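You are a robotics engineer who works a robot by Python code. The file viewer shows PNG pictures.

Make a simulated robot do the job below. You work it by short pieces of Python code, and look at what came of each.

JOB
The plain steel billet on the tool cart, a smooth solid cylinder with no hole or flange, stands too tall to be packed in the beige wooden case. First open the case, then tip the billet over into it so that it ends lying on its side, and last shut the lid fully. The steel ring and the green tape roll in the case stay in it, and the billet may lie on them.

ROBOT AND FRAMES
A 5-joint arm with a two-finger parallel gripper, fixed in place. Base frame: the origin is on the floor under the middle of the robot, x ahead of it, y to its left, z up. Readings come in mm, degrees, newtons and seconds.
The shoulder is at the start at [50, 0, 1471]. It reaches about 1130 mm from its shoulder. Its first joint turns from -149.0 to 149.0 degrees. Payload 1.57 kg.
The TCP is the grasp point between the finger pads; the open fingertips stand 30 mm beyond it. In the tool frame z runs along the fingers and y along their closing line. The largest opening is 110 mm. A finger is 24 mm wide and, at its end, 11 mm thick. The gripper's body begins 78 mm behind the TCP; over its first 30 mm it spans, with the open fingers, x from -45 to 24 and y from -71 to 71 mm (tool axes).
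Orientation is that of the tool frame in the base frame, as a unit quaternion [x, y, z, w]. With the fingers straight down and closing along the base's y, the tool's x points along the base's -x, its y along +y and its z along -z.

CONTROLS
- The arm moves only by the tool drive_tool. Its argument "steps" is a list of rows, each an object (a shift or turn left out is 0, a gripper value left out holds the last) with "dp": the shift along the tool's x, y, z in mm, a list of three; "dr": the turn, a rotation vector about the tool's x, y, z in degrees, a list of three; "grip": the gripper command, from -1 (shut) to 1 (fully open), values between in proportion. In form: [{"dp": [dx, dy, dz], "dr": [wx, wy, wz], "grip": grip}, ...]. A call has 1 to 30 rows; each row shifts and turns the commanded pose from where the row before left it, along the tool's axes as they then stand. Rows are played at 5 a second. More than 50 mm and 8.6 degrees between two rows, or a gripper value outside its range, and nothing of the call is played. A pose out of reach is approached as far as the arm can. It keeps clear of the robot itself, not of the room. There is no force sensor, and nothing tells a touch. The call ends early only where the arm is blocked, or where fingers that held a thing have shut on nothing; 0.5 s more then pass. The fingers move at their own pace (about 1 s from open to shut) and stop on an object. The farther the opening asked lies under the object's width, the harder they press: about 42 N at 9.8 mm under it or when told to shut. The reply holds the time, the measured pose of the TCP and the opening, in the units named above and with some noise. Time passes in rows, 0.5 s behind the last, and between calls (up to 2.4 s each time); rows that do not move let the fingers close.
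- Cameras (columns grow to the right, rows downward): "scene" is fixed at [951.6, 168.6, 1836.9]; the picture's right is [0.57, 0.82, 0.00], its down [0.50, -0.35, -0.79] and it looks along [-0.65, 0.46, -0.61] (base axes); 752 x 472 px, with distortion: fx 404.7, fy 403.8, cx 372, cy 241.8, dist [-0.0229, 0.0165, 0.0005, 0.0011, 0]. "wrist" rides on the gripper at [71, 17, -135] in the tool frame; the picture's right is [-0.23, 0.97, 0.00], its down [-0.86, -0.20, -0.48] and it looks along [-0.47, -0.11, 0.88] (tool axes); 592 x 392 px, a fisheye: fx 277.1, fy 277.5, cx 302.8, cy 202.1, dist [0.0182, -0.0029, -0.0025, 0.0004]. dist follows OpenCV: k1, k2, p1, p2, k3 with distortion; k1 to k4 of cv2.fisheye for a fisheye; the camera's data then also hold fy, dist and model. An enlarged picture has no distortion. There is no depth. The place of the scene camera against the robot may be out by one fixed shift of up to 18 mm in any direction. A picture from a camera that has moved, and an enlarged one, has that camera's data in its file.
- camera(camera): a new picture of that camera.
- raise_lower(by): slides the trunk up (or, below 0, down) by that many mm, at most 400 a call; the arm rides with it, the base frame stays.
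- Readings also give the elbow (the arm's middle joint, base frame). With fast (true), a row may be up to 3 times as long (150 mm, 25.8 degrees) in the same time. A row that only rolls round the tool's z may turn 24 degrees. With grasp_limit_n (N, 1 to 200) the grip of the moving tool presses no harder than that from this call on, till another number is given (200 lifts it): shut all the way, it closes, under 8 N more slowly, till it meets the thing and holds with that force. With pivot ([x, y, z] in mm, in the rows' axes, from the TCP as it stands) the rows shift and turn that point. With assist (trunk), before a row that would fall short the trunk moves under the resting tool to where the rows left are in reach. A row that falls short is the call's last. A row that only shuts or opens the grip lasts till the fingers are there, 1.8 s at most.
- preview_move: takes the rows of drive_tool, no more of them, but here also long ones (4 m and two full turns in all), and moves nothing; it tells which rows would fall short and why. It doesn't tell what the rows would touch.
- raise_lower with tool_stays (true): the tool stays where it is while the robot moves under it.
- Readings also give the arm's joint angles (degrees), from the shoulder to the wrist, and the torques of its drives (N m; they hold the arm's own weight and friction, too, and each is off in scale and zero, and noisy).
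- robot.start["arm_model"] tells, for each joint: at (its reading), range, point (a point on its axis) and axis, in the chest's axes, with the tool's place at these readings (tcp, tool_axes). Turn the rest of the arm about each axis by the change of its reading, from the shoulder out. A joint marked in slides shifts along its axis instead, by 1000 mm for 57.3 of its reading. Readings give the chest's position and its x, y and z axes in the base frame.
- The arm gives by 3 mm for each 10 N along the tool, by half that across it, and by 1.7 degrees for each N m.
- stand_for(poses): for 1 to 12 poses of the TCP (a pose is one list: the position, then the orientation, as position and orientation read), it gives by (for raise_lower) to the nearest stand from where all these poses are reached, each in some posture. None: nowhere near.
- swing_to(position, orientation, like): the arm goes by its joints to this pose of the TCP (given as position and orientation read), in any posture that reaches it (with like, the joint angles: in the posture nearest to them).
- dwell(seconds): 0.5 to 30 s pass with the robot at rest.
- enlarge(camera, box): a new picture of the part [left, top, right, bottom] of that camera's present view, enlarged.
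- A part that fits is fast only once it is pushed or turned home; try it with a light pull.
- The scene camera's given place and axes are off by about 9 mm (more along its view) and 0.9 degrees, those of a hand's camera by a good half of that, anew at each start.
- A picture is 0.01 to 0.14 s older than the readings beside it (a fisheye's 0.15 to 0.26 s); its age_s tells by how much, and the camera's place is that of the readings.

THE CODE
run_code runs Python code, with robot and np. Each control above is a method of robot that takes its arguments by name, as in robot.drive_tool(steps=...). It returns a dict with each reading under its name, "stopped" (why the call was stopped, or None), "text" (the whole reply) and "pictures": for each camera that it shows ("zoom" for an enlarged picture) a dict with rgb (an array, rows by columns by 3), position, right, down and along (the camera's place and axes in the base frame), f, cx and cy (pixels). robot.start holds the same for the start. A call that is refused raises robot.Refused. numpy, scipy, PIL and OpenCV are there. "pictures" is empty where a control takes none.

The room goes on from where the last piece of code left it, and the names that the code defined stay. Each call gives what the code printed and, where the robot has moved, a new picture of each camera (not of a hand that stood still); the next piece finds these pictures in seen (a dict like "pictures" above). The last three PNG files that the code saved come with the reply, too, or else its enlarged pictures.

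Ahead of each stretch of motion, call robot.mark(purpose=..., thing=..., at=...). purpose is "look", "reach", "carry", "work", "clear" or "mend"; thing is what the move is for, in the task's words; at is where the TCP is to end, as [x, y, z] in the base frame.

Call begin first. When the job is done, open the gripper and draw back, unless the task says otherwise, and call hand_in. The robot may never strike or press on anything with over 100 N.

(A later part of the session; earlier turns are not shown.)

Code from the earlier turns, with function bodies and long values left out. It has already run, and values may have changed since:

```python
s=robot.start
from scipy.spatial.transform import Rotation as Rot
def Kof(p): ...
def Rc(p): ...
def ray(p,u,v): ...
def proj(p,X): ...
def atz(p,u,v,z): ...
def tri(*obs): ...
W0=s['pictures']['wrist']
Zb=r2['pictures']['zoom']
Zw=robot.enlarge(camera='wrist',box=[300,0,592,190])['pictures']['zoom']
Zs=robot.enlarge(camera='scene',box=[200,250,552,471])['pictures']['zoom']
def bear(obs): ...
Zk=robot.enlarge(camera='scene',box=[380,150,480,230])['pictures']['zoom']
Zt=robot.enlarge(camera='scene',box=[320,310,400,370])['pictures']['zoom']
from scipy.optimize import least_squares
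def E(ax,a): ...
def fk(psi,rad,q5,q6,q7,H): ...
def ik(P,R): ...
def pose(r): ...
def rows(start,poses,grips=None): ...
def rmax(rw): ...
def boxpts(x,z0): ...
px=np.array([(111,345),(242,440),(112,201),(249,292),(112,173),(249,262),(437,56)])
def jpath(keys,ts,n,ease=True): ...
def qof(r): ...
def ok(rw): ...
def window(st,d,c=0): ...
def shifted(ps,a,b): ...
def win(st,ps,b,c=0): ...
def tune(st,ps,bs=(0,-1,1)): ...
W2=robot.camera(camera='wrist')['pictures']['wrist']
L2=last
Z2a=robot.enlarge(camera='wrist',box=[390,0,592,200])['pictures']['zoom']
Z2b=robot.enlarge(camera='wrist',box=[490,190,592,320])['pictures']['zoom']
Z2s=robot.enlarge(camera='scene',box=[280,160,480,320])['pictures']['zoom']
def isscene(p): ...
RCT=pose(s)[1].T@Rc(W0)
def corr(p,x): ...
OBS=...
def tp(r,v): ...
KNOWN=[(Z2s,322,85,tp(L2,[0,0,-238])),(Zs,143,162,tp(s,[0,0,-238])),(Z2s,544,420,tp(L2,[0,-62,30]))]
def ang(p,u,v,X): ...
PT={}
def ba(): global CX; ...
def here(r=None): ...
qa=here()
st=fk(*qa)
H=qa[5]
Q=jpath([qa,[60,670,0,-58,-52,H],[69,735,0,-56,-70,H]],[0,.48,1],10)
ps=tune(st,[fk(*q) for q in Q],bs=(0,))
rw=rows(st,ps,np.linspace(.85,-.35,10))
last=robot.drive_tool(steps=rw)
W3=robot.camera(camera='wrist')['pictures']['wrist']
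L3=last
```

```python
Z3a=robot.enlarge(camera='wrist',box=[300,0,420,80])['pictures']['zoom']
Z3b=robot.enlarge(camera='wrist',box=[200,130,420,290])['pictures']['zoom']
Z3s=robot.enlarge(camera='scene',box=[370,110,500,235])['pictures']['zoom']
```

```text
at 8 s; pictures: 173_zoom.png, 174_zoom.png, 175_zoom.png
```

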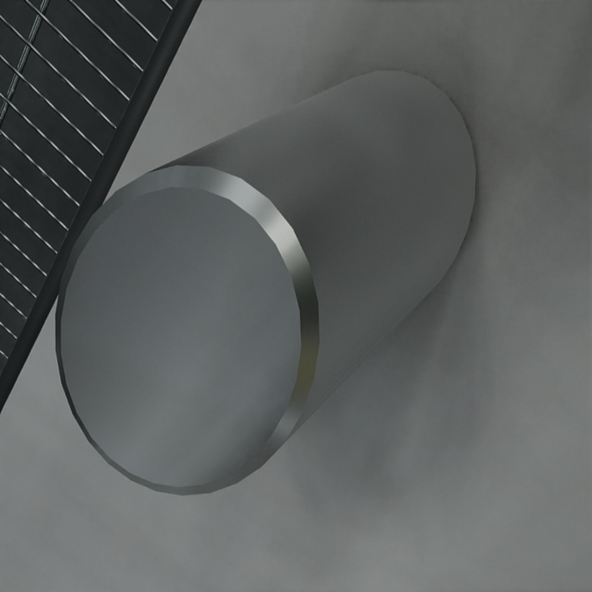

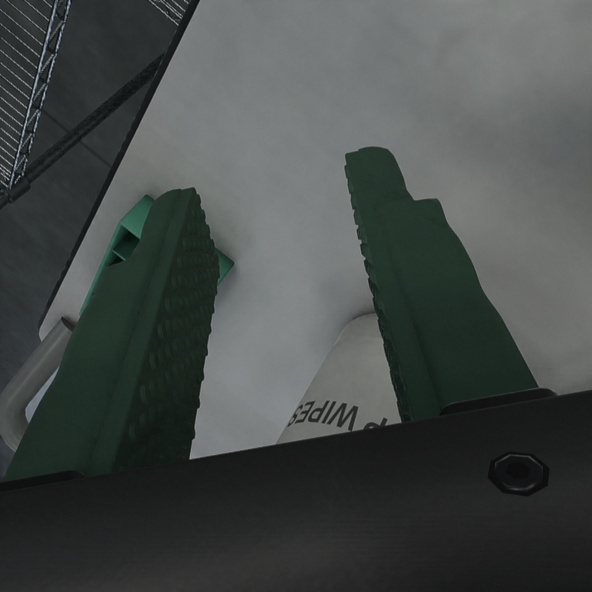

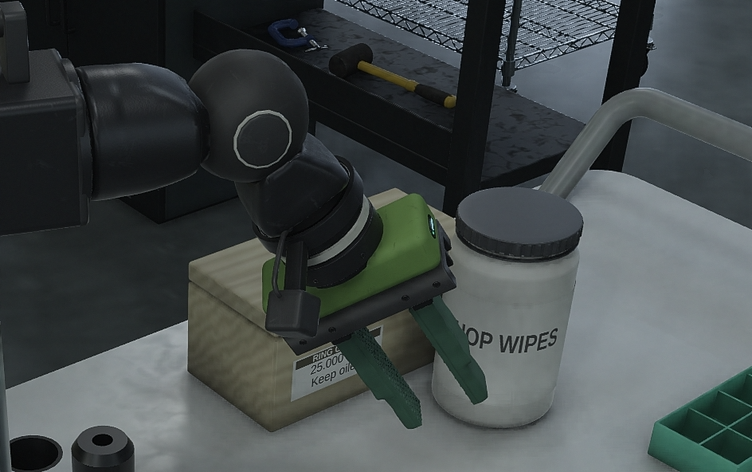

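```python
OBS['billet']=[(Z3a,180,337),(Zb,540,189)];OBS['cone'].append((W3,573,103))
KNOWN+=[(Z3s,248,112,tp(L3,[0,0,-238])),(Z3s,412,426,tp(L3,[5,22,30])),(Z3s,479,402,tp(L3,[5,-22,30]))]
ba()
C=lambda p:corr(p,CX)
for xx in (6,9,12):print(xx,proj(C(Z3b),[tp(L3,[xx,-18,30]),tp(L3,[xx,18,30])]).ravel(),proj(Z3b,[tp(L3,[xx,-18,30]),tp(L3,[xx,18,30])]).ravel())
print(proj(C(W0),[tp(s,[9,-55,30]),tp(s,[9,55,30])]).ravel(),proj(W0,[tp(s,[9,-55,30]),tp(s,[9,55,30])]).ravel())
z0=PT['fnb'][2]
f=least_squares(lambda x:(proj(C(Zk),boxpts(x,z0))-px).ravel(),[0,900,0,120,220,80,100]);print(z0,f.x,np.abs(f.fun).max());BX=f.x
def atx(p,u,v,x):o,w=ray(p,u,v);return o+w*(x-o[0])/w[0]
print('knob',atx(C(Zk),436,217,BX[0]+BX[3]+12))
def circ(p,pts,z):
    X=np.array([atz(p,u,v,z)[:2] for u,v in pts]);f=least_squares(lambda c:np.linalg.norm(X-c[:2],axis=1)-c[2],np.r_[X.mean(0),20]);return f.x,np.abs(f.fun).max()
print('jar base',circ(C(Zk),[(494,376),(520,410),(560,428),(605,433),(650,425),(678,403)],z0+3))
for z in (1240,1250,1260):print('jar top',z,circ(C(Zk),[(533,92),(570,63),(630,56),(700,76),(729,108),(700,140),(640,146),(570,130)],z))
print('billet top',circ(C(Z3a),[(60,330),(110,215),(187,187),(270,235),(300,320),(265,445),(185,486),(95,440)],PT['billet'][2]))
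print('billet base',circ(C(Z3a),[(390,69),(440,88),(467,125),(476,180),(468,230),(445,278)],z0+1.5))
```

```text
cam [-3.76  3.97  9.1  -0.12 -0.09  0.2   0.01  1.62  6.61 -0.28 -0.15 -0.16] cost 5.778255085751032 max 1.6527081738108647
corner [ 448.47  477.08 1071.1 ] [0.8  1.39 3.13]
T1 [ 384.47  569.98 1165.1 ] [1.88 2.02 3.56]
cone [ 272.19  681.08 1170.61] [0.97 1.3  2.35]
mill [ 287.15  561.68 1164.09] [10.71  6.16 12.03]
fnb [ 147.3   861.2  1088.01] [7.71 7.64 7.17]
fns [ 147.91  859.6  1182.25] [5.68 5.62 4.6 ]
bnb [  33.89  856.54 1091.23] [11.99  9.66  8.89]
lab_bl [ 148.19  880.31 1113.  ] [6.87 7.02 6.19]
lab_tl [ 150.41  877.67 1154.31] [6.04 6.17 5.14]
billet [ 407.12  766.88 1191.77] [1.09 1.49 2.29]
6 [210.   201.99 349.55 171.92] [210.5  214.14 344.71 185.1 ]
9 [206.79 191.26 347.43 160.69] [207.41 203.9  342.62 174.39]
12 [203.53 180.36 345.27 149.27] [204.26 193.5  340.49 163.51]
[220.63 178.39 387.69 142.02] [222.65 183.05 383.9  147.67]
1088.0130612498733 [ 29.85 859.06   0.69 116.87 240.65  93.63 111.25] 1.8389924932210988
knob [ 158.72  978.34 1192.29]
jar base (array([ 216.97, 1051.49,   51.16]), np.float64(0.4508952040259544))
jar top 1240 (array([ 185.67, 1087.99,   51.75]), np.float64(1.638366480279693))
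jar top 1250 (array([ 198.59, 1072.35,   50.87]), np.float64(1.6105133683764166))
jar top 1260 (array([ 211.51, 1056.72,   49.99]), np.float64(1.582660256601713))
billet top (array([406.84, 768.72,  19.09]), np.float64(0.1265236156728271))
billet base (array([406.91, 769.1 ,  21.45]), np.float64(0.11657294113625483))
at 8 s; pictures: none, as the robot has not moved
```

```python
YAW=0.7;HINGE=np.array([28.4,978.,1181.6]);KN=np.array([128.5,0,10.5]);G=np.array([-5,0,23.])
def lidR(th):return E('z',YAW)@E('y',-th)
def kpose(th,be,ph,back=0,off=(0,0,0)):
    Rl=lidR(th);b_,p_=np.radians([be,ph])
    z=-Rl@np.array([np.sin(p_),-np.cos(p_)*np.sin(b_),np.cos(p_)*np.cos(b_)]);y=-Rl@np.array([0,np.cos(b_),np.sin(b_)])
    R=np.c_[np.cross(y,z),y,z];K=HINGE+Rl@(KN+off)
    return K-R@G-back*z,R
from scipy.optimize import brentq
qg=ik(*kpose(0,42,8));print(qg)
be1=brentq(lambda b:ik(*kpose(0,b,8,26,(4,0,0)))[5]-qg[5],30,70);qp=ik(*kpose(0,be1,8,26,(4,0,0)));print(be1,qp)
qa=here();st=fk(*qa);qe=qp.copy();qe[5]=qa[5]
Q=jpath([qa,qe],[0,1],11)
ps=tune(st,[fk(*q) for q in Q],bs=(0,));rw=rows(st,ps,[-.42]*11);print(rmax(rw))
robot.mark(purpose='reach',thing='lid of the wooden case',at=[float(x) for x in kpose(0,42,8)[0]])
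last=robot.drive_tool(steps=rw);print(last['text']);print(ik(*pose(last)),ps[-1][0])
W4=robot.camera(camera='wrist')['pictures']['wrist'];L4=last
```

```text
[  79.46  821.47   19.85  -51.48 -111.31 1383.66]
47.494858991757766 [  78.4   787.26   23.54  -46.87 -115.24 1383.66]
b 0 [-2.34375, 2.65625]
(11, np.float64(26.50789525840098), np.float64(5.168191854814285))
time_s: 10.5
position: [174.8, 941.1, 1312.2]
orientation: [0.912, 0.034, -0.068, -0.403]
width: 31.9
joint angles: [-78.1, 0.0, 0.0, 15.1, 24.1, -46.8, -115.7]
joint torques: [-0.28, 0.05, -0.05, -0.14, 0.43, 0.98, -0.06]
elbow: [190.9, 668.4, 1469.4]
joints allow a turn about the tool's z of: [280.0, -50.0]
trunk travel left (down, up): [-966.0, 4.0]
chest position: [0.5, 0.5, 1469.7]
chest axes: [[1.0, 0.0, 0.0002], [0.0, 1.0, 0.0], [-0.0002, 0.0, 1.0]]
[  78.16  783.92   24.12  -46.85 -115.77 1470.69] [ 173.09  944.51 1312.21]
at 10 s; pictures: scene, wrist
```

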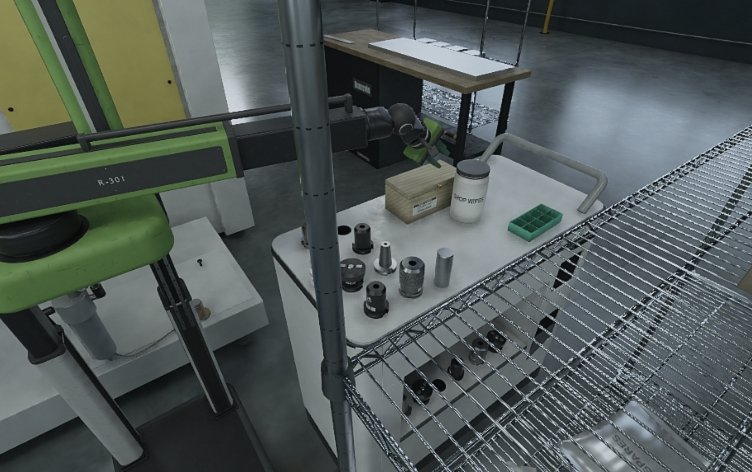

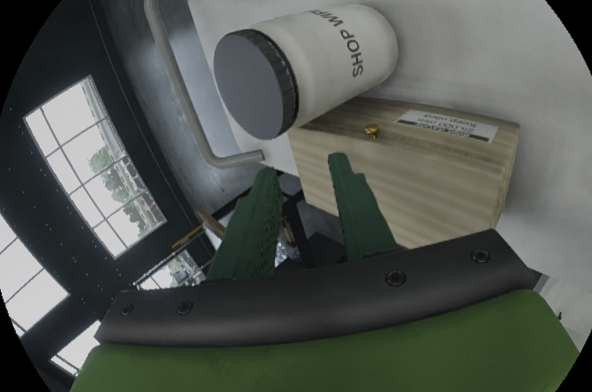

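```python
Z4a=robot.enlarge(camera='wrist',box=[330,95,420,165])['pictures']['zoom']
Z4b=robot.enlarge(camera='wrist',box=[280,70,540,250])['pictures']['zoom']
Z4s=robot.enlarge(camera='scene',box=[405,170,465,220])['pictures']['zoom']
```

```text
at 10 s; pictures: 188_zoom.png, 189_zoom.png, 190_zoom.png
```

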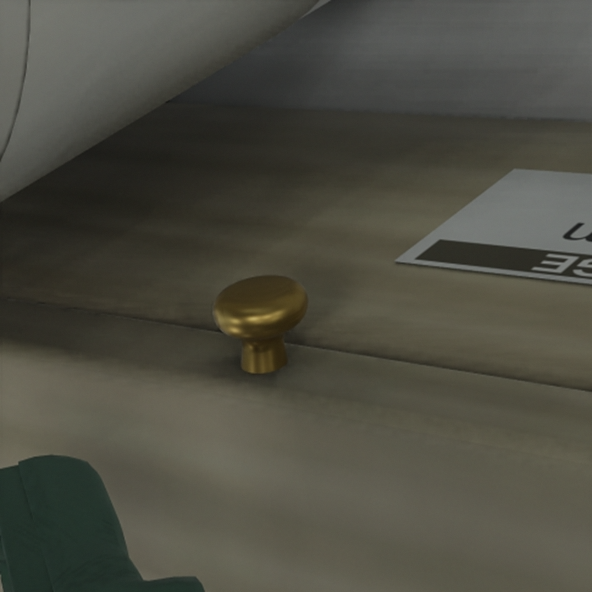

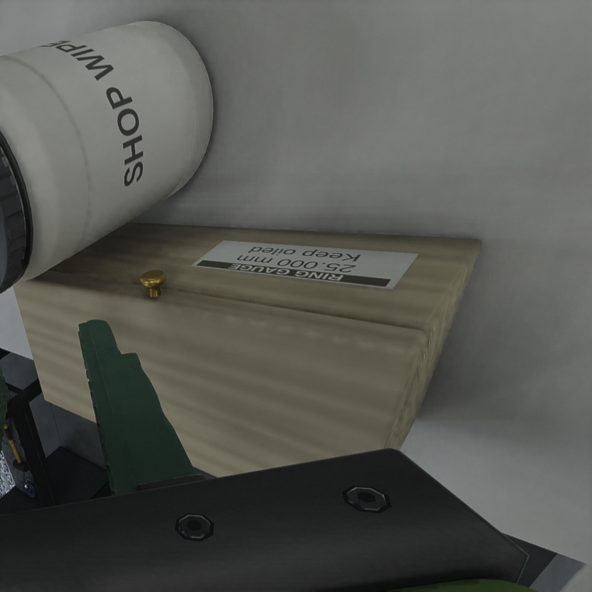

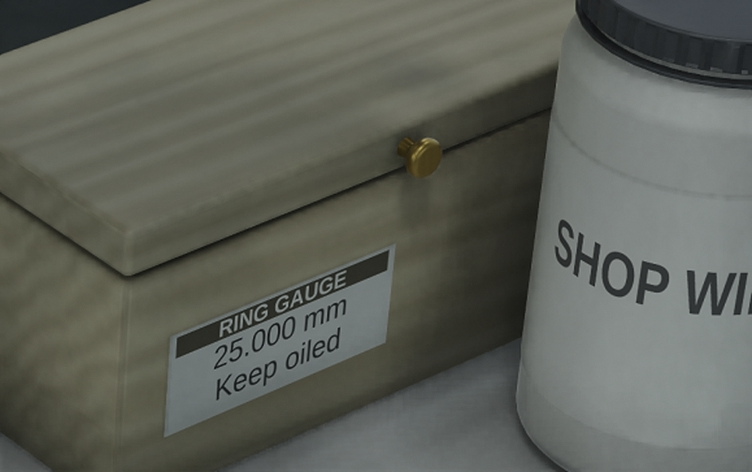

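```python
OBS['knob']=[(Z4a,261,306),(Z4s,424,157)];OBS['kbase']=[(Z4a,264,361),(Z4s,407,147)]
OBS['lab_bl']=[(Z2b,267,192),(Z4s,164,436),(Z4b,418,254)];OBS['lab_tl']=[(Z2b,306,253),(Z4s,169,336),(Z4b,391,289)]
OBS['lab_tr']=[(Z4s,395,244),(Z4a,395,261)];OBS['lab_br']=[(Z4s,386,342),(Z4a,515,169)]
OBS['fnb'].append((Z4b,481,239));OBS['fns'].append((Z4b,427,332))
ba()
z0=PT['fnb'][2]
f=least_squares(lambda x:(proj(C(Zk),boxpts(x,z0))-px).ravel(),[0,900,0,120,220,80,100]);print(z0,f.x,np.abs(f.fun).max());BX=f.x
o,w1=ray(C(Z4a),214,312);o,w2=ray(C(Z4a),308,299);print('knob dia',np.linalg.norm(w1-w2)*np.linalg.norm(PT['knob']-o))
print('seam',atz(C(Z4b),25,279,PT['fns'][2]),atz(C(Z4b),427,332,PT['fns'][2]))
print('far back top',tri((C(Z4b),45,400),(C(Zk),437,56)))
P,R=pose(L4);print('knob in tool',R.T@(PT['knob']-P))
print(proj(C(Z4a),[tp(L4,[xx,16,30]) for xx in (8,10,12)]))
```

```text
cam [-3.69  3.48  9.6  -0.16 -0.11  0.18  0.15  1.44  6.63 -0.27 -0.15 -0.19] cost 6.6148393285735745 max 1.6576782495045312
corner [ 448.43  476.98 1071.12] [0.75 1.35 3.03]
T1 [ 384.38  569.87 1164.89] [1.8  1.98 3.55]
cone [ 272.19  680.91 1170.31] [0.94 1.08 2.29]
mill [ 287.22  561.46 1163.99] [10.52  5.97 11.69]
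fnb [ 147.16  861.28 1087.36] [1.23 1.54 3.21]
fns [ 146.78  860.16 1181.33] [1.3  1.47 2.86]
bnb [  34.1   856.01 1090.97] [8.97 7.38 7.21]
lab_bl [ 148.03  880.05 1112.71] [1.28 1.59 3.18]
lab_tl [ 147.94  880.01 1152.34] [1.32 1.56 3.04]
billet [ 407.14  766.65 1191.8 ] [0.98 1.29 2.21]
knob [ 156.02  979.31 1190.69] [2.48 3.31 4.33]
kbase [ 146.34  980.22 1189.68] [2.77 3.49 4.53]
lab_tr [ 146.49  980.07 1152.04] [2.32 2.99 4.34]
lab_br [ 146.79  980.28 1112.5 ] [2.09 2.76 4.31]
1087.3613073034983 [ 29.57 858.9    0.73 116.78 240.59  93.67 111.27] 1.902732874170141
knob dia 13.84544789114371
seam [ 132.61 1105.66 1181.33] [ 146.67  860.14 1181.33]
far back top (array([   6.36, 1118.99, 1184.48]), [0.8, 0.8])
knob in tool [ -2.36  64.05 111.67]
[[-27.21 494.94]
 [-30.73 477.53]
 [-34.28 459.92]]
at 10 s; pictures: none, as the robot has not moved
```

```python
YAW=0.6;KN=np.array([127.5,0,9.5]);HINGE=PT['knob']-lidR(0)@KN;print(HINGE)
qg=ik(*kpose(0,42,8));print(qg)
last=robot.raise_lower(by=float(qg[5]-1471.0));print(last['text']);print(ik(*pose(last)));L5=last
W5=robot.camera(camera='wrist')['pictures']['wrist']
u,v=proj(C(W5),PT['knob'])[0];print(u,v)
Z5a=robot.enlarge(camera='wrist',box=[250,100,380,210])['pictures']['zoom']
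Z5s=robot.enlarge(camera='scene',box=[380,130,490,225])['pictures']['zoom']
print(proj(C(Z5a),[PT['knob'],PT['kbase']]))
```

```text
[  28.52  977.97 1181.19]
[  79.54  820.93   19.72  -51.42 -111.1  1382.24]
time_s: 12.0
position: [172.2, 940.4, 1223.3]
orientation: [0.913, 0.033, -0.068, -0.402]
width: 31.9
joint angles: [-78.2, 0.0, 0.0, 15.1, 24.0, -46.9, -115.6]
joint torques: [0.3, 0.05, -0.05, 0.02, 0.42, 0.98, -0.06]
elbow: [192.9, 665.2, 1382.8]
trunk travel left (down, up): [-878.0, 92.0]
chest position: [0.9, -0.0, 1381.8]
chest axes: [[1.0, 0.0, 0.0002], [0.0, 1.0, -0.0001], [-0.0002, 0.0001, 1.0]]
[  78.36  783.03   23.8   -46.88 -115.3  1382.25]
303.8222334006517 176.5168366907372
[[242.57 402.67]
 [255.03 444.3 ]]
at 12 s; pictures: scene, wrist, 193_zoom.png, 194_zoom.png
```

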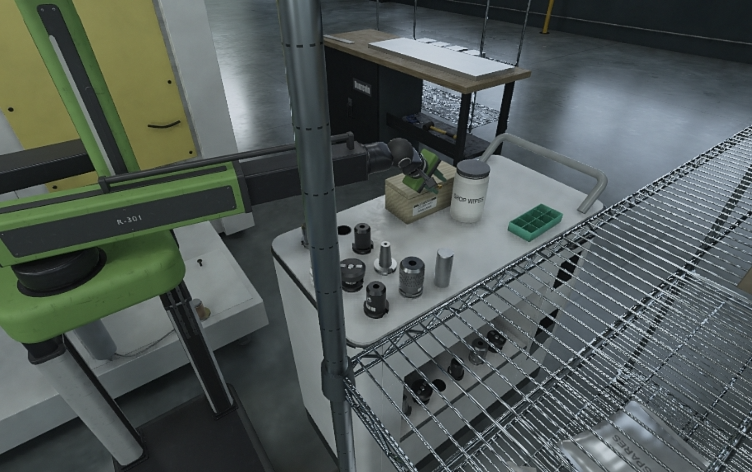

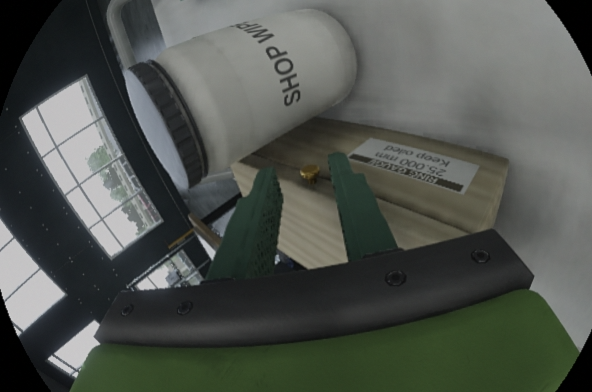

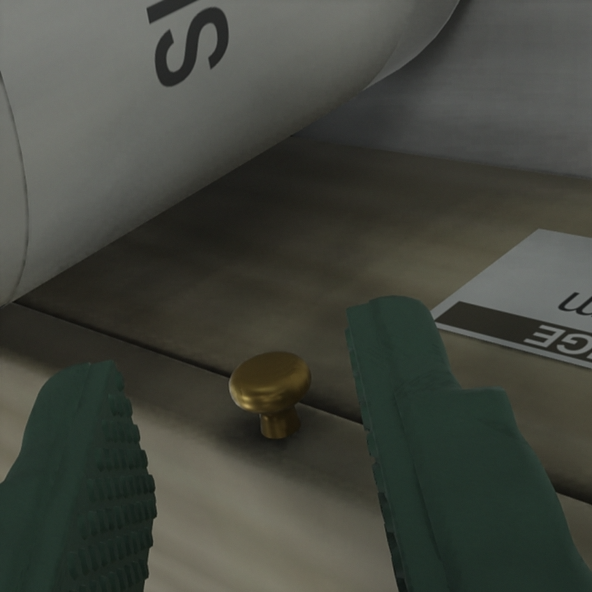

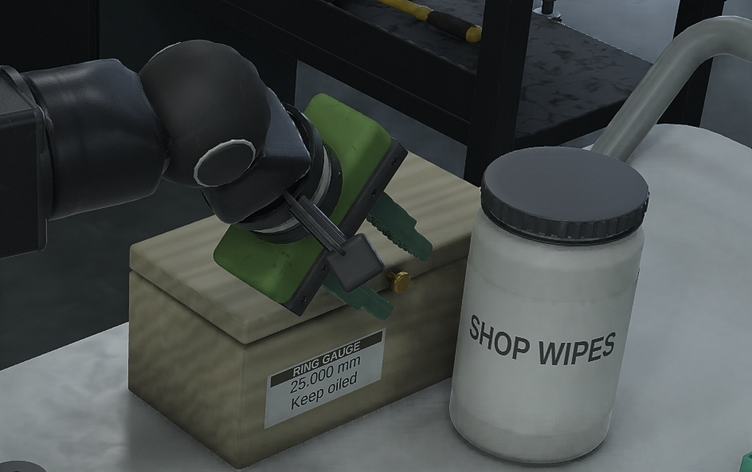

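```python
OBS['knob']+=[(Z5a,270,382),(Z5s,400,283)];OBS['kbase'].append((Z5a,280,425))
OBS['lab_br'].append((Z5a,539,229));OBS['lab_bl'].append((W5,478,166));OBS['lab_tl'].append((W5,466,194));OBS['fnb'].append((W5,509,158))
ba()
P,R=pose(L5);print('knob in tool',R.T@(PT['knob']-P))
print(proj(C(Z5a),[tp(L5,[xx,yy,30]) for yy in (-16,16) for xx in (-12,8,10,12)]))
print(proj(C(Z5a),PT['knob']),proj(C(Z4a),PT['knob']),proj(C(Z5s),PT['knob']))
print(proj(C(Z5s),[tp(L5,[xx,yy,30]) for yy in (-16,16) for xx in (-10,10)]))
for L,Z in ((L3,Z3a),(L4,Z4a),(L4,Z4b),(L5,Z5a),(L5,W5)):
    P,R=pose(L);print(R.T@(Z['position']-P),Rot.from_matrix((R@RCT).T@Rc(Z)).as_rotvec(degrees=True))
```

```text
cam [-2.79 -3.2   9.75 -0.7  -0.07  0.43 -1.1   1.58 12.23  0.54  0.11 -0.23] cost 51.041032231234276 max 3.153712140839166
corner [ 448.92  476.84 1068.89] [0.74 1.3  2.99]
T1 [ 387.12  569.58 1163.99] [1.76 1.92 3.52]
cone [ 271.86  683.56 1164.29] [0.91 1.02 2.16]
mill [ 287.27  563.21 1159.27] [10.35  5.74 11.55]
fnb [ 146.62  864.14 1078.39] [1.11 1.31 2.77]
fns [ 143.7   864.94 1172.83] [1.22 1.37 2.59]
bnb [  36.99  855.84 1085.38] [8.78 7.2  6.96]
lab_bl [ 146.34  884.21 1103.01] [1.18 1.38 2.75]
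lab_tl [ 146.85  882.58 1142.93] [1.23 1.38 2.59]
billet [ 408.53  769.54 1187.1 ] [0.92 1.22 2.06]
knob [ 149.25  991.64 1174.48] [1.76 2.21 2.67]
kbase [ 138.92  993.   1173.27] [1.93 2.33 2.79]
lab_tr [ 142.19  989.42 1138.68] [2.11 2.58 3.71]
lab_br [ 143.8   987.99 1098.01] [1.9  2.41 3.58]
knob in tool [-12.04   1.31  73.41]
[[161.34 516.47]
 [125.77 395.58]
 [122.   382.76]
 [118.19 369.8 ]
 [372.15 473.91]
 [347.6  348.15]
 [344.99 334.8 ]
 [342.36 321.3 ]]
[[268.31 383.98]] [[263.92 306.98]] [[401.33 283.39]]
[[393.69 240.52]
 [417.94 255.01]
 [364.71 283.89]
 [388.63 298.69]]
[  73.08   14.99 -136.02] [ 0.08  0.17 -0.09]
[  72.2    17.29 -136.76] [ 0.14  0.12 -0.1 ]
[  72.2    17.29 -136.76] [ 0.14  0.12 -0.1 ]
[  74.08   16.9  -135.96] [ 0.07  0.11 -0.12]
[  74.08   16.9  -135.96] [ 0.07  0.11 -0.12]
at 12 s; pictures: none, as the robot has not moved
```

```python
for a,b in (((Z5s,264,428),(Z4s,164,436)),((Z5s,400,283),(Z4s,424,157)),((Z5s,245,345),(Zk,249,292)),((Z5s,128,388),(Zk,111,345))):
    print(np.degrees(np.linalg.norm(ray(*a)[1]-ray(*b)[1])))
print(proj(W5,ray(Z5a,270,382)[0]+200*ray(Z5a,270,382)[1]),proj(W4,ray(Z4a,261,306)[0]+200*ray(Z4a,261,306)[1]),proj(W4,ray(Z4b,481,239)[0]+200*ray(Z4b,481,239)[1]))
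for n in ('knob','lab_br','lab_bl','lab_tl','fnb'):
    o=[x for x in OBS[n] if any(x[0] is y for y in (Z4a,Z4b,Z5a,W5))];print(n,tri(*o))
Z5b=robot.enlarge(camera='wrist',box=[330,100,530,240])['pictures']['zoom']
Z5c=robot.enlarge(camera='wrist',box=[200,90,400,280])['pictures']['zoom']
rr=[robot.camera(camera='wrist') for _ in range(4)]
for x in rr:print(x['pictures']['wrist']['position'],x['pictures']['wrist']['along'],x['text'])
```

```text
0.008490698933571355
0.04265347462214602
0.022367375111016594
0.058024791274686856
[[310.21 171.71]] [[372.81 128.57]] [[519.51 123.62]]
knob (array([ 153.71,  985.75, 1176.99]), [0.2, 0.2])
lab_br (array([ 143.08,  987.07, 1091.03]), [0.1, 0.1])
lab_bl (array([ 146.43,  877.67, 1097.07]), [0.1, 0.1])
lab_tl (array([ 141.01,  878.17, 1129.32]), [1.5, 1.5])
fnb (array([ 142.38,  857.43, 1062.12]), [0.7, 0.7])
[ 266.   838.4 1294.4] [-0.59  0.66 -0.46] taken
[ 266.   838.4 1294.4] [-0.59  0.66 -0.46] taken
[ 266.   838.4 1294.4] [-0.59  0.66 -0.46] taken
[ 266.   838.4 1294.4] [-0.59  0.66 -0.46] taken
at 12 s; pictures: 196_zoom.png, 197_zoom.png
```

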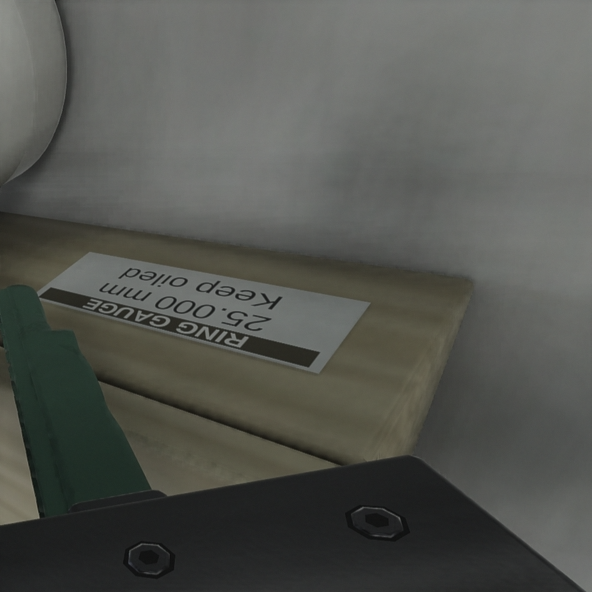

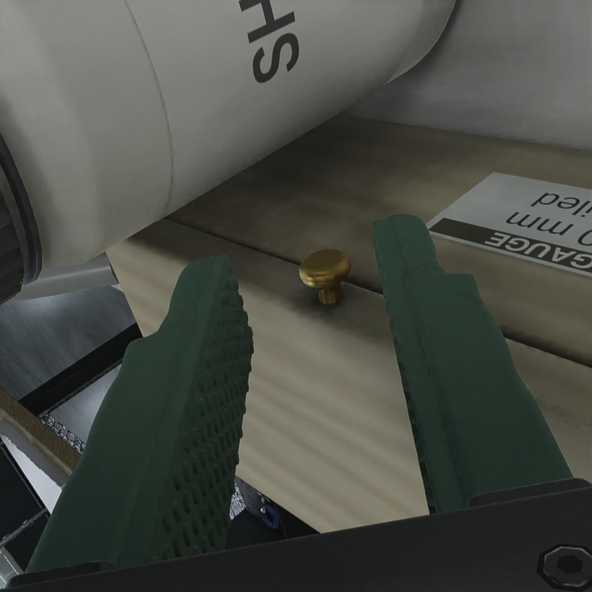

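```python
STOPS=[W0,W2,W3,W4,W5]
def sid(p):
    for i,w in enumerate(STOPS):
        if np.linalg.norm(w['position']-p['position'])<.5:return i
def corr2(p,cx,sx):
    q=corr(p,cx)
    if not isscene(p):
        i=sid(p)
        if i is not None and 6*i<len(sx):
            e=sx[6*i:6*i+6];q['position']=q['position']+e[:3];q['right'],q['down'],q['along']=(Rot.from_rotvec(e[3:],degrees=True).as_matrix()@Rc(q)).T
    return q
def model(m):
    x0,y0,z0,a,w,l,h,hl,y1,y2,z1,z2,zk,dk=m;R=E('z',a);f=lambda *v:np.array([x0,y0,z0])+R@np.array(v)
    return dict(bnb=f(0,0,0),fnb=f(w,0,0),bns=f(0,0,h),fns=f(w,0,h),bnt=f(1,1,hl-1),bft=f(1,l-1,hl-.5),fft=f(w-1,l-1,hl-1),lab_bl=f(w+.3,y1,z1),lab_tl=f(w+.3,y1,z2),lab_br=f(w+.3,y2,z1),lab_tr=f(w+.3,y2,z2),knob=f(w+dk,l/2,zk),kbase=f(w,l/2,zk),hinge=f(0,l/2,h))
for n in ('lab_bl','lab_tl','fnb'):OBS[n]=[o for o in OBS[n] if o[0] is not W5]
OBS['lab_bl'].append((Z5b,371,303));OBS['lab_tl'].append((Z5b,319,373));OBS['fnb'].append((Z5b,473,279))
OBS['bns']=[(Zk,112,201)];OBS['bnt']=[(Zk,113,173)];OBS['bft']=[(Zk,437,56),(Z4b,45,400)];OBS['fft']=[(Z5c,106,250)]
free=['corner','T1','cone','billet']
bb=[(390,69),(467,125),(476,180),(445,278)]
def fitall():
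    global CX,SX,M,MP
    ns=6*len(STOPS)
    x0=np.r_[np.zeros(12+ns),[30,859,1087,.7,117,240,94,111,20,120,25,65,103,10],np.concatenate([PT[n] for n in free])]
    sg=np.r_[[8,8,12,.6,.6,.6,3,3,5,.35,.35,.35],[1.2,1.2,1.,.15,.15,.15]*len(STOPS)]
    def f(x,show=False):
        cx,sx=x[:12],x[12:12+ns];pts=model(x[12+ns:26+ns]);pts.update({n:x[26+ns+3*i:29+ns+3*i] for i,n in enumerate(free)})
        e=[x[:12+ns]/sg]
        for n in pts:
            for p,u,v in OBS.get(n,[]):
                d=np.linalg.norm(pts[n]-p['position']);smm=.35 if n[:3] in('lab','kno') else 1.
                a=np.radians(ang(corr2(p,cx,sx),u,v,pts[n]))*d;e.append(a/smm)
                if show and np.linalg.norm(a)/smm>1.8:print(n,sid(p),np.linalg.norm(a))
        for p,u,v,X in KNOWN:e.append(ang(corr(p,cx),u,v,X)/.2)
        return np.concatenate(e)
    R=least_squares(f,x0);x=R.x;f(x,True);CX,SX,M=x[:12],x[12:12+ns],x[12+ns:26+ns];MP=model(M);sd=np.sqrt(np.diag(np.linalg.inv(R.jac.T@R.jac)))
    for i,n in enumerate(free):PT[n]=x[26+ns+3*i:29+ns+3*i]
    print('cost',R.cost,'\ncam',CX,'\n',SX.reshape(-1,6),'\n',M,'\n',sd[12+ns:26+ns],'\nknob',MP['knob'],'hinge',MP['hinge'],'billet',PT['billet'])
fitall();C=lambda p:corr2(p,CX,SX)
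P,R=pose(L5);print('knob in tool',R.T@(MP['knob']-P))
print(proj(C(Z5a),[tp(L5,[xx,yy,30]) for yy in (-16,16) for xx in (8,10,12)]))
```

```text
fft 4 6.333905669537188
cost 49.980897616542386 
cam [-3.    5.14 10.2  -0.05 -0.15  0.36 -1.18  2.57  3.46 -0.17 -0.4  -0.02] 
 [[ 0.39 -0.18 -0.19 -0.03 -0.04 -0.02]
 [-0.38  0.4  -0.56 -0.04 -0.09  0.2 ]
 [-0.01 -0.45 -0.33 -0.03 -0.   -0.  ]
 [ 0.62 -0.72 -1.1  -0.09 -0.02 -0.  ]
 [-0.71  0.63  2.32  0.1   0.19 -0.18]] 
 [  31.93  857.65 1090.13    0.6   117.39  237.84   93.13  112.45   19.56
  119.87   23.98   63.53  101.45    9.98] 
 [2.02 1.97 2.85 0.25 0.9  1.38 0.92 1.01 0.43 0.72 0.67 0.72 0.93 0.45] 
knob [ 158.03  977.91 1191.58] hinge [  30.67  976.57 1183.26] billet [ 408.39  765.08 1192.89]
knob in tool [-6.6  -1.99 50.66]
[[159.21 370.03]
 [155.64 357.81]
 [152.04 345.46]
 [370.04 322.99]
 [367.54 310.25]
 [365.01 297.36]]
at 12 s; pictures: none, as the robot has not moved
```

```python
last=robot.dwell(seconds=0.7);print(last['text']);L6=last
W6=robot.camera(camera='wrist')['pictures']['wrist'];print(W6['position'],W5['position'],W4['position'],W6['age_s'])
Z6a=robot.enlarge(camera='wrist',box=[250,100,380,210])['pictures']['zoom']
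Z6b=robot.enlarge(camera='wrist',box=[330,100,530,240])['pictures']['zoom']
Z6s=robot.enlarge(camera='scene',box=[380,130,490,225])['pictures']['zoom']
```

```text
time_s: 12.7
position: [172.4, 940.5, 1223.4]
orientation: [0.913, 0.033, -0.068, -0.402]
width: 31.9
joint angles: [-78.2, 0.0, 0.0, 15.1, 24.0, -46.9, -115.6]
joint torques: [-0.3, 0.06, -0.05, 0.46, 0.35, 0.87, -0.01]
elbow: [192.9, 665.2, 1382.8]
trunk travel left (down, up): [-878.0, 92.0]
chest position: [0.9, -0.0, 1381.9]
chest axes: [[1.0, 0.0, 0.0002], [0.0, 1.0, -0.0001], [-0.0002, 0.0001, 1.0]]
[ 266.1  838.4 1294.5] [ 266.   838.4 1294.4] [ 267.   838.  1383.5] 0.241
at 13 s; pictures: scene, wrist, 204_zoom.png, 205_zoom.png, 206_zoom.png
```

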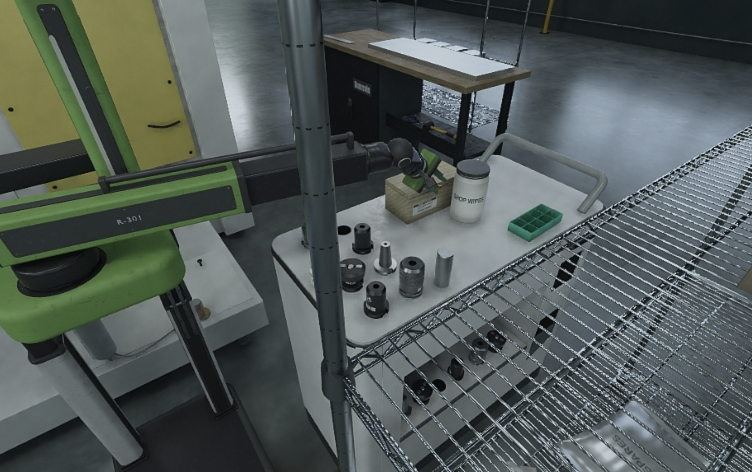

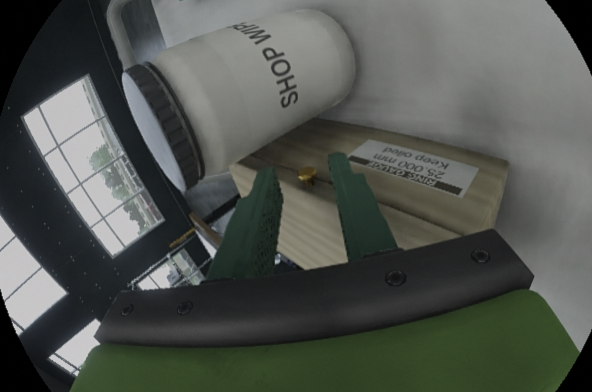

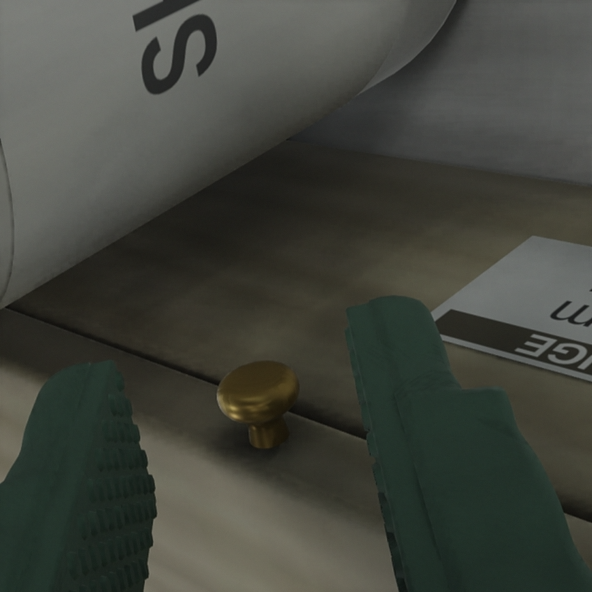

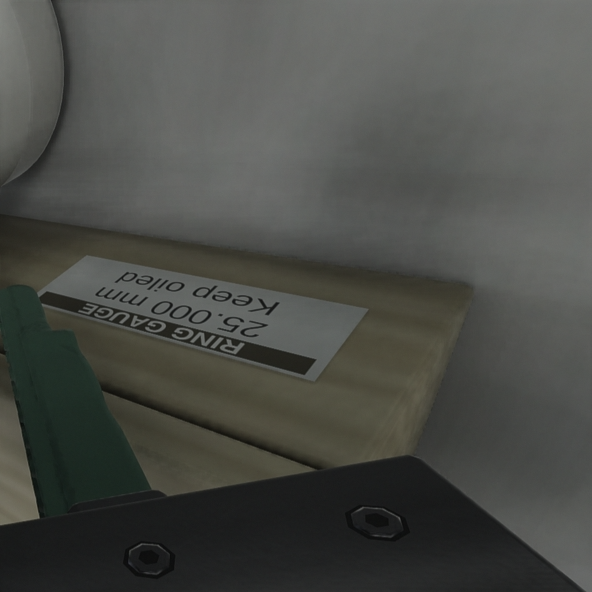

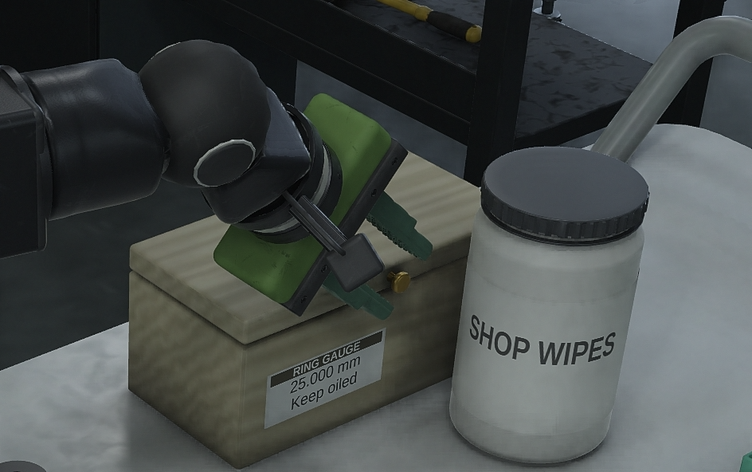

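```python
OBS.pop('fft')
for n in OBS:OBS[n]=[o for o in OBS[n] if not any(o[0] is z for z in (Z5a,Z5b,Z5c))]
OBS['knob'].append((Z6a,258,392));OBS['kbase'].append((Z6a,268,435));OBS['lab_br'].append((Z6a,533,236))
OBS['lab_bl'].append((Z6b,368,309));OBS['lab_tl'].append((Z6b,315,382));OBS['fnb'].append((Z6b,474,285))
STOPS=[W0,W2,W3,W4,W6];SSG=[[1,1,1,.12,.12,.12]]+[[2.5,2.5,1.2,.4,.4,.4]]*3+[[1,1,1,.12,.12,.12]]
KNOWN+=[(Z6s,426,255,tp(L6,[9,-21,30])),(Z6s,389,313,tp(L6,[9,21,30])),(Z6s,203,105,tp(L6,[0,0,-238]))]
def fitall():
    global CX,SX,M,MP
    ns=6*len(STOPS)
    x0=np.r_[np.zeros(12+ns),[30,859,1087,.7,117,240,94,111,20,120,25,65,103,10],np.concatenate([PT[n] for n in free])]
    sg=np.r_[[8,8,12,.6,.6,.6,3,3,5,.35,.35,.35],np.ravel(SSG)]
    def f(x,show=False):
        cx,sx=x[:12],x[12:12+ns];pts=model(x[12+ns:26+ns]);pts.update({n:x[26+ns+3*i:29+ns+3*i] for i,n in enumerate(free)})
        e=[x[:12+ns]/sg]
        for n in pts:
            for p,u,v in OBS.get(n,[]):
                d=np.linalg.norm(pts[n]-p['position']);smm=.35 if n[:3] in('lab','kno') else 1.
                a=np.radians(ang(corr2(p,cx,sx),u,v,pts[n]))*d;e.append(a/smm)
                if show and np.linalg.norm(a)/smm>1.8:print(n,sid(p),np.linalg.norm(a))
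        for p,u,v,X in KNOWN:
            e.append(ang(corr(p,cx),u,v,X)/.2)
            if show:print('k',np.linalg.norm(e[-1])*.2,end=';')
        e.append(ang(corr2(Z6a,cx,sx),231,334,tp(L6,[10,0,30]))/.3)
        return np.concatenate(e)
    R=least_squares(f,x0);x=R.x;f(x,True);CX,SX,M=x[:12],x[12:12+ns],x[12+ns:26+ns];MP=model(M);sd=np.sqrt(np.diag(np.linalg.inv(R.jac.T@R.jac)))
    for i,n in enumerate(free):PT[n]=x[26+ns+3*i:29+ns+3*i]
    print('cost',R.cost,'\ncam',CX,'\n',SX.reshape(-1,6),'\n',M,'\n',sd[12+ns:26+ns],'\nknob',MP['knob'],'hinge',MP['hinge'],'billet',PT['billet'])
fitall()
P,R=pose(L6);print('knob in tool',R.T@(MP['knob']-P))
print(proj(C(Z6a),[tp(L6,[xx,yy,30]) for yy in (-16,16) for xx in (-10,10)]))
```

```text
k 0.2376863315791538;k 0.05680681603223148;k 0.11053094245399807;k 0.19991543372251175;k 0.3025032781556165;k 0.15176556585914452;k 0.05282607628854619;k 0.009932280599446633;k 0.28221311575801433;cost 15.500503053496335 
cam [-0.78  4.65 11.53 -0.09 -0.33  0.43 -0.07  2.41  4.88 -0.24 -0.18 -0.15] 
 [[ 0.01 -0.23 -0.17 -0.03 -0.01  0.01]
 [ 0.23 -0.5  -0.13 -0.02 -0.19  0.18]
 [ 0.11 -1.34 -0.32 -0.13 -0.03 -0.01]
 [ 0.62 -1.91 -0.33 -0.3   0.06 -0.35]
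 [-0.65  0.1   0.52  0.03  0.03  0.03]] 
 [  30.12  856.38 1089.51    0.2   118.7   238.1    93.26  111.32   19.51
  118.92   24.71   64.24  101.45    9.08] 
 [2.31 1.9  2.48 0.25 0.99 1.46 0.95 1.07 0.43 0.75 0.7  0.76 0.98 0.48] 
knob [ 157.48  975.88 1190.96] hinge [  29.71  975.43 1182.77] billet [ 407.26  764.25 1191.96]
knob in tool [-7.52 -0.03 49.7 ]
[[162.11 478.08]
 [127.23 360.27]
 [365.61 436.24]
 [341.2  313.59]]
at 13 s; pictures: none, as the robot has not moved
```

```python
YAW=0.4;KN=np.array([127.5,0,8.6]);K0=np.array([157.3,976.5,1190.9]);HINGE=K0-lidR(0)@KN;G=np.array([-4.5,0,23.])
st=pose(last);Hc=ik(*st)[5]
be0=brentq(lambda b:ik(*kpose(0,b,8))[5]-Hc,30,70);print(be0,Hc)
qa=ik(*st);qg=ik(*kpose(0,be0,8))
ps=tune(st,[fk(*q) for q in jpath([qa,qg],[0,1],5)],bs=(0,));rw=rows(st,ps)+[{}];print(rmax(rw[:-1]))
last=robot.drive_tool(steps=rw);print(last['text']);print(ik(*pose(last)),qg,ps[-1][0]);L7=last
P,R=pose(last);print('knob in tool',R.T@(K0-P))
W7=robot.camera(camera='wrist')['pictures']['wrist']
Z7a=robot.enlarge(camera='wrist',box=[250,130,380,240])['pictures']['zoom']
Z7s=robot.enlarge(camera='scene',box=[405,155,475,215])['pictures']['zoom']
print(proj(C(Z7a),K0),proj(C(Z7a),P+R@G))
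```

```text
42.05385752479232 1382.345514274353
b 0 [-2.65625, 3.90625]
(5, np.float64(6.84486791174764), np.float64(1.3671791722535283))
time_s: 14.2
position: [166.6, 962.3, 1207.0]
orientation: [0.931, 0.031, -0.066, -0.359]
width: 31.9
joint angles: [-79.3, 0.0, 0.0, 17.1, 19.9, -51.4, -111.5]
joint torques: [-0.48, 0.05, -0.04, 0.49, 0.3, 0.73, 0.02]
elbow: [184.4, 706.4, 1382.2]
joints allow a turn about the tool's z of: [280.0, -60.0]
trunk travel left (down, up): [-878.0, 92.0]
chest position: [0.9, -0.0, 1381.9]
chest axes: [[1.0, 0.0, 0.0002], [0.0, 1.0, 0.0], [-0.0002, 0.0, 1.0]]
[  79.36  818.4    19.86  -51.28 -111.5  1381.64] [  79.48  817.83   19.63  -51.32 -110.95 1382.35] [ 165.06  961.72 1207.97]
knob in tool [-6.09  0.21 22.59]
[[261.91 310.33]] [[258.07 299.66]]
at 14 s; pictures: scene, wrist, 219_zoom.png, 220_zoom.png
```

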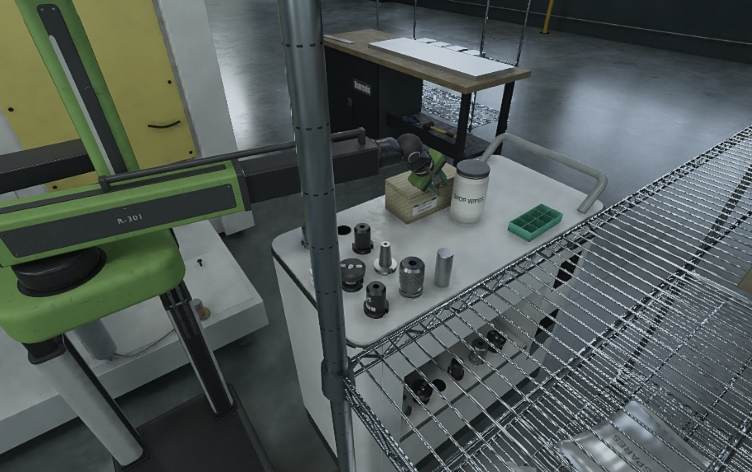

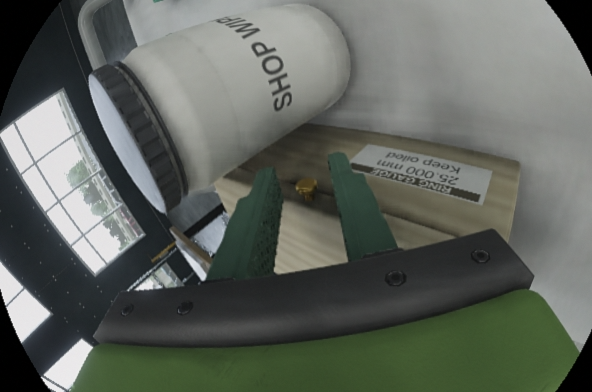

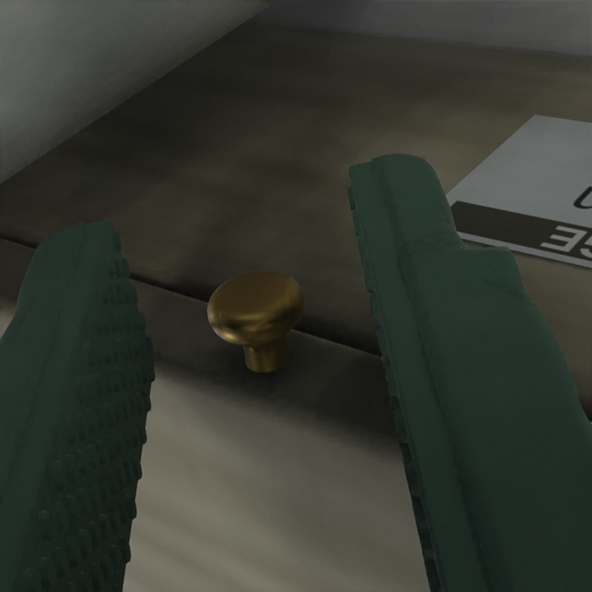

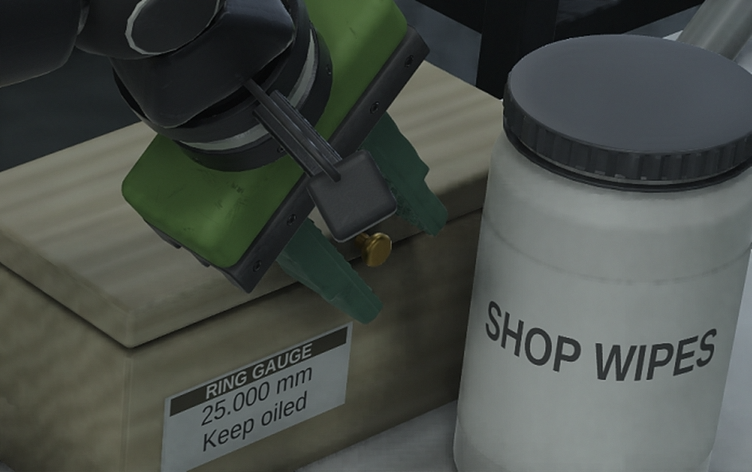

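```python
robot.mark(purpose='work',thing='lid of the wooden case',at=[float(x) for x in last['position']])
last=robot.drive_tool(steps=[{'dp':[-1.2,0,0.3],'grip':-1},{'grip':-1}],grasp_limit_n=10);print(last['text'])
def arc(ths,be,ph,Hc):
    out=[]
    for th in ths:
        f=least_squares(lambda x:[(ik(*kpose(th,*x))[5]-Hc)*30,x[0]-be,(x[1]-ph)/.4],[be,ph]);be,ph=f.x;out.append((th,be,ph))
    return out
A=arc(np.arange(0,111,5),be0,8,Hc)
for a in A[::2]:print(np.array(a),ik(*kpose(*a)))
Z8a=robot.enlarge(camera='wrist',box=[250,130,380,240])['pictures']['zoom']
```

```text
time_s: 15.2
position: [167.5, 963.1, 1208.3]
orientation: [0.931, 0.03, -0.066, -0.357]
width: 17.1
joint angles: [-79.4, 0.0, 0.0, 17.1, 19.8, -51.5, -111.4]
joint torques: [-0.64, 0.04, -0.04, 0.46, 0.26, 0.76, 0.02]
elbow: [184.0, 706.5, 1380.7]
joints allow a turn about the tool's z of: [280.0, -60.0]
trunk travel left (down, up): [-878.0, 92.0]
chest position: [0.9, -0.0, 1381.9]
chest axes: [[1.0, 0.0, 0.0002], [0.0, 1.0, -0.0001], [-0.0002, 0.0001, 1.0]]
[ 0.   42.05  8.  ] [  79.48  817.83   19.63  -51.32 -110.95 1382.35]
[10.   50.25  7.96] [  81.48  787.     12.55  -41.57 -112.96 1382.35]
[20.   56.21  7.7 ] [  83.55  766.76    3.66  -34.4  -113.44 1382.35]
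[30.   60.56  7.35] [  85.68  753.35   -7.2   -29.34 -112.09 1382.35]
[40.   63.53  6.97] [  87.91  745.    -20.1   -26.36 -108.81 1382.35]
[50.   65.07  6.7 ] [  90.33  741.15  -34.32  -25.72 -104.21 1382.35]
[60.   64.9   6.76] [  93.07  742.3   -48.04  -27.86 -100.02 1382.35]
[70.   62.8   7.68] [  96.16  749.99  -58.99  -32.98  -98.28 1382.34]
[80.   59.65 10.35] [  99.3   764.06  -65.74  -39.84 -100.15 1382.34]
[90.   58.62 15.15] [ 101.73  776.77  -68.24  -44.82 -105.81 1382.34]
[100.    62.59  20.78] [ 103.05  779.43  -67.26  -45.29 -115.66 1382.34]
[110.    70.76  25.52] [ 103.61  775.7   -63.57  -42.95 -129.8  1382.34]
at 15 s; pictures: scene, wrist, 223_zoom.png
```

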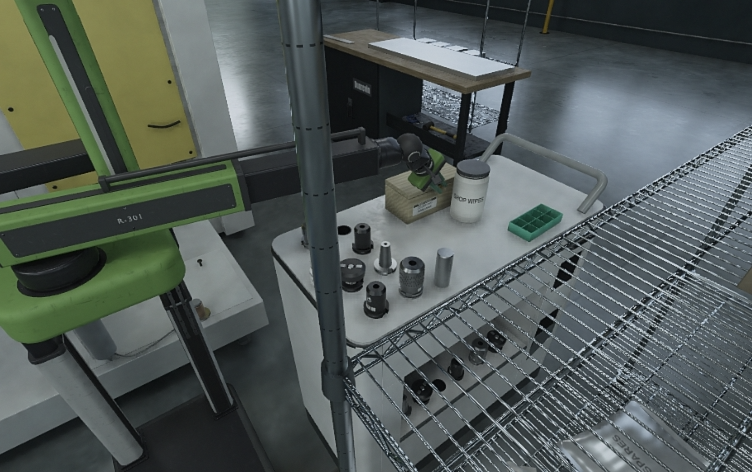

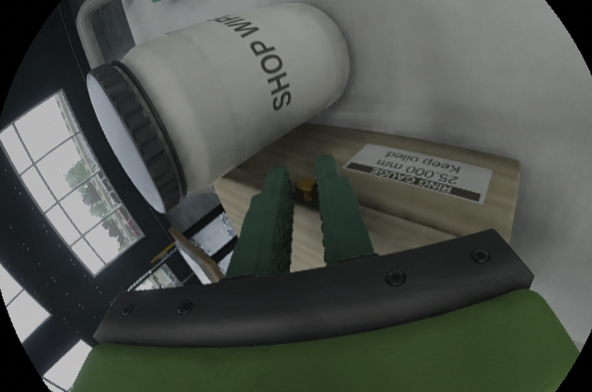

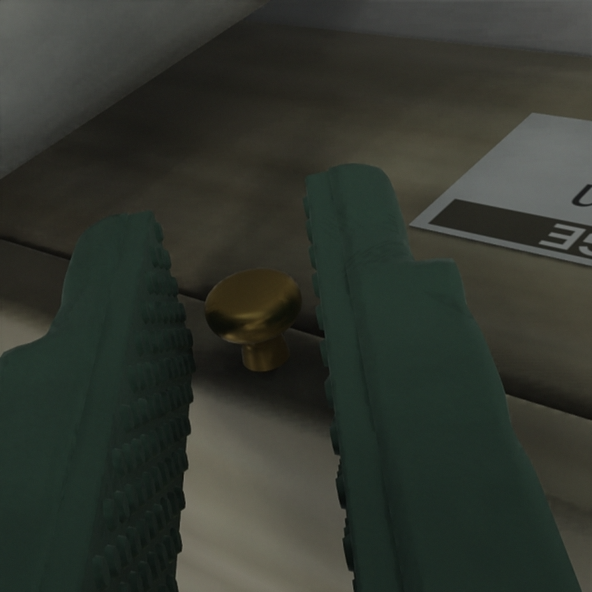

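```python
last=robot.dwell(seconds=0.8);print(last['text']);L8=last
Z8a=robot.enlarge(camera='wrist',box=[250,130,380,240])['pictures']['zoom']
Z8s=robot.enlarge(camera='scene',box=[405,155,475,215])['pictures']['zoom']
P,R=pose(last);print('knob in tool',R.T@(K0-P))
```

```text
time_s: 16.4
position: [167.3, 963.3, 1208.3]
orientation: [0.931, 0.03, -0.066, -0.357]
width: 13.5
joint angles: [-79.4, 0.0, 0.0, 17.1, 19.7, -51.4, -111.3]
joint torques: [-0.69, 0.06, -0.05, -1.09, 0.29, 0.26, -0.02]
elbow: [182.2, 706.8, 1381.9]
trunk travel left (down, up): [-878.0, 92.0]
chest position: [1.0, -0.0, 1381.9]
chest axes: [[1.0, 0.0, 0.0002], [0.0, 1.0, 0.0], [-0.0002, 0.0, 1.0]]
knob in tool [-6.77  1.74 22.98]
at 16 s; pictures: scene, wrist, 226_zoom.png, 227_zoom.png
```

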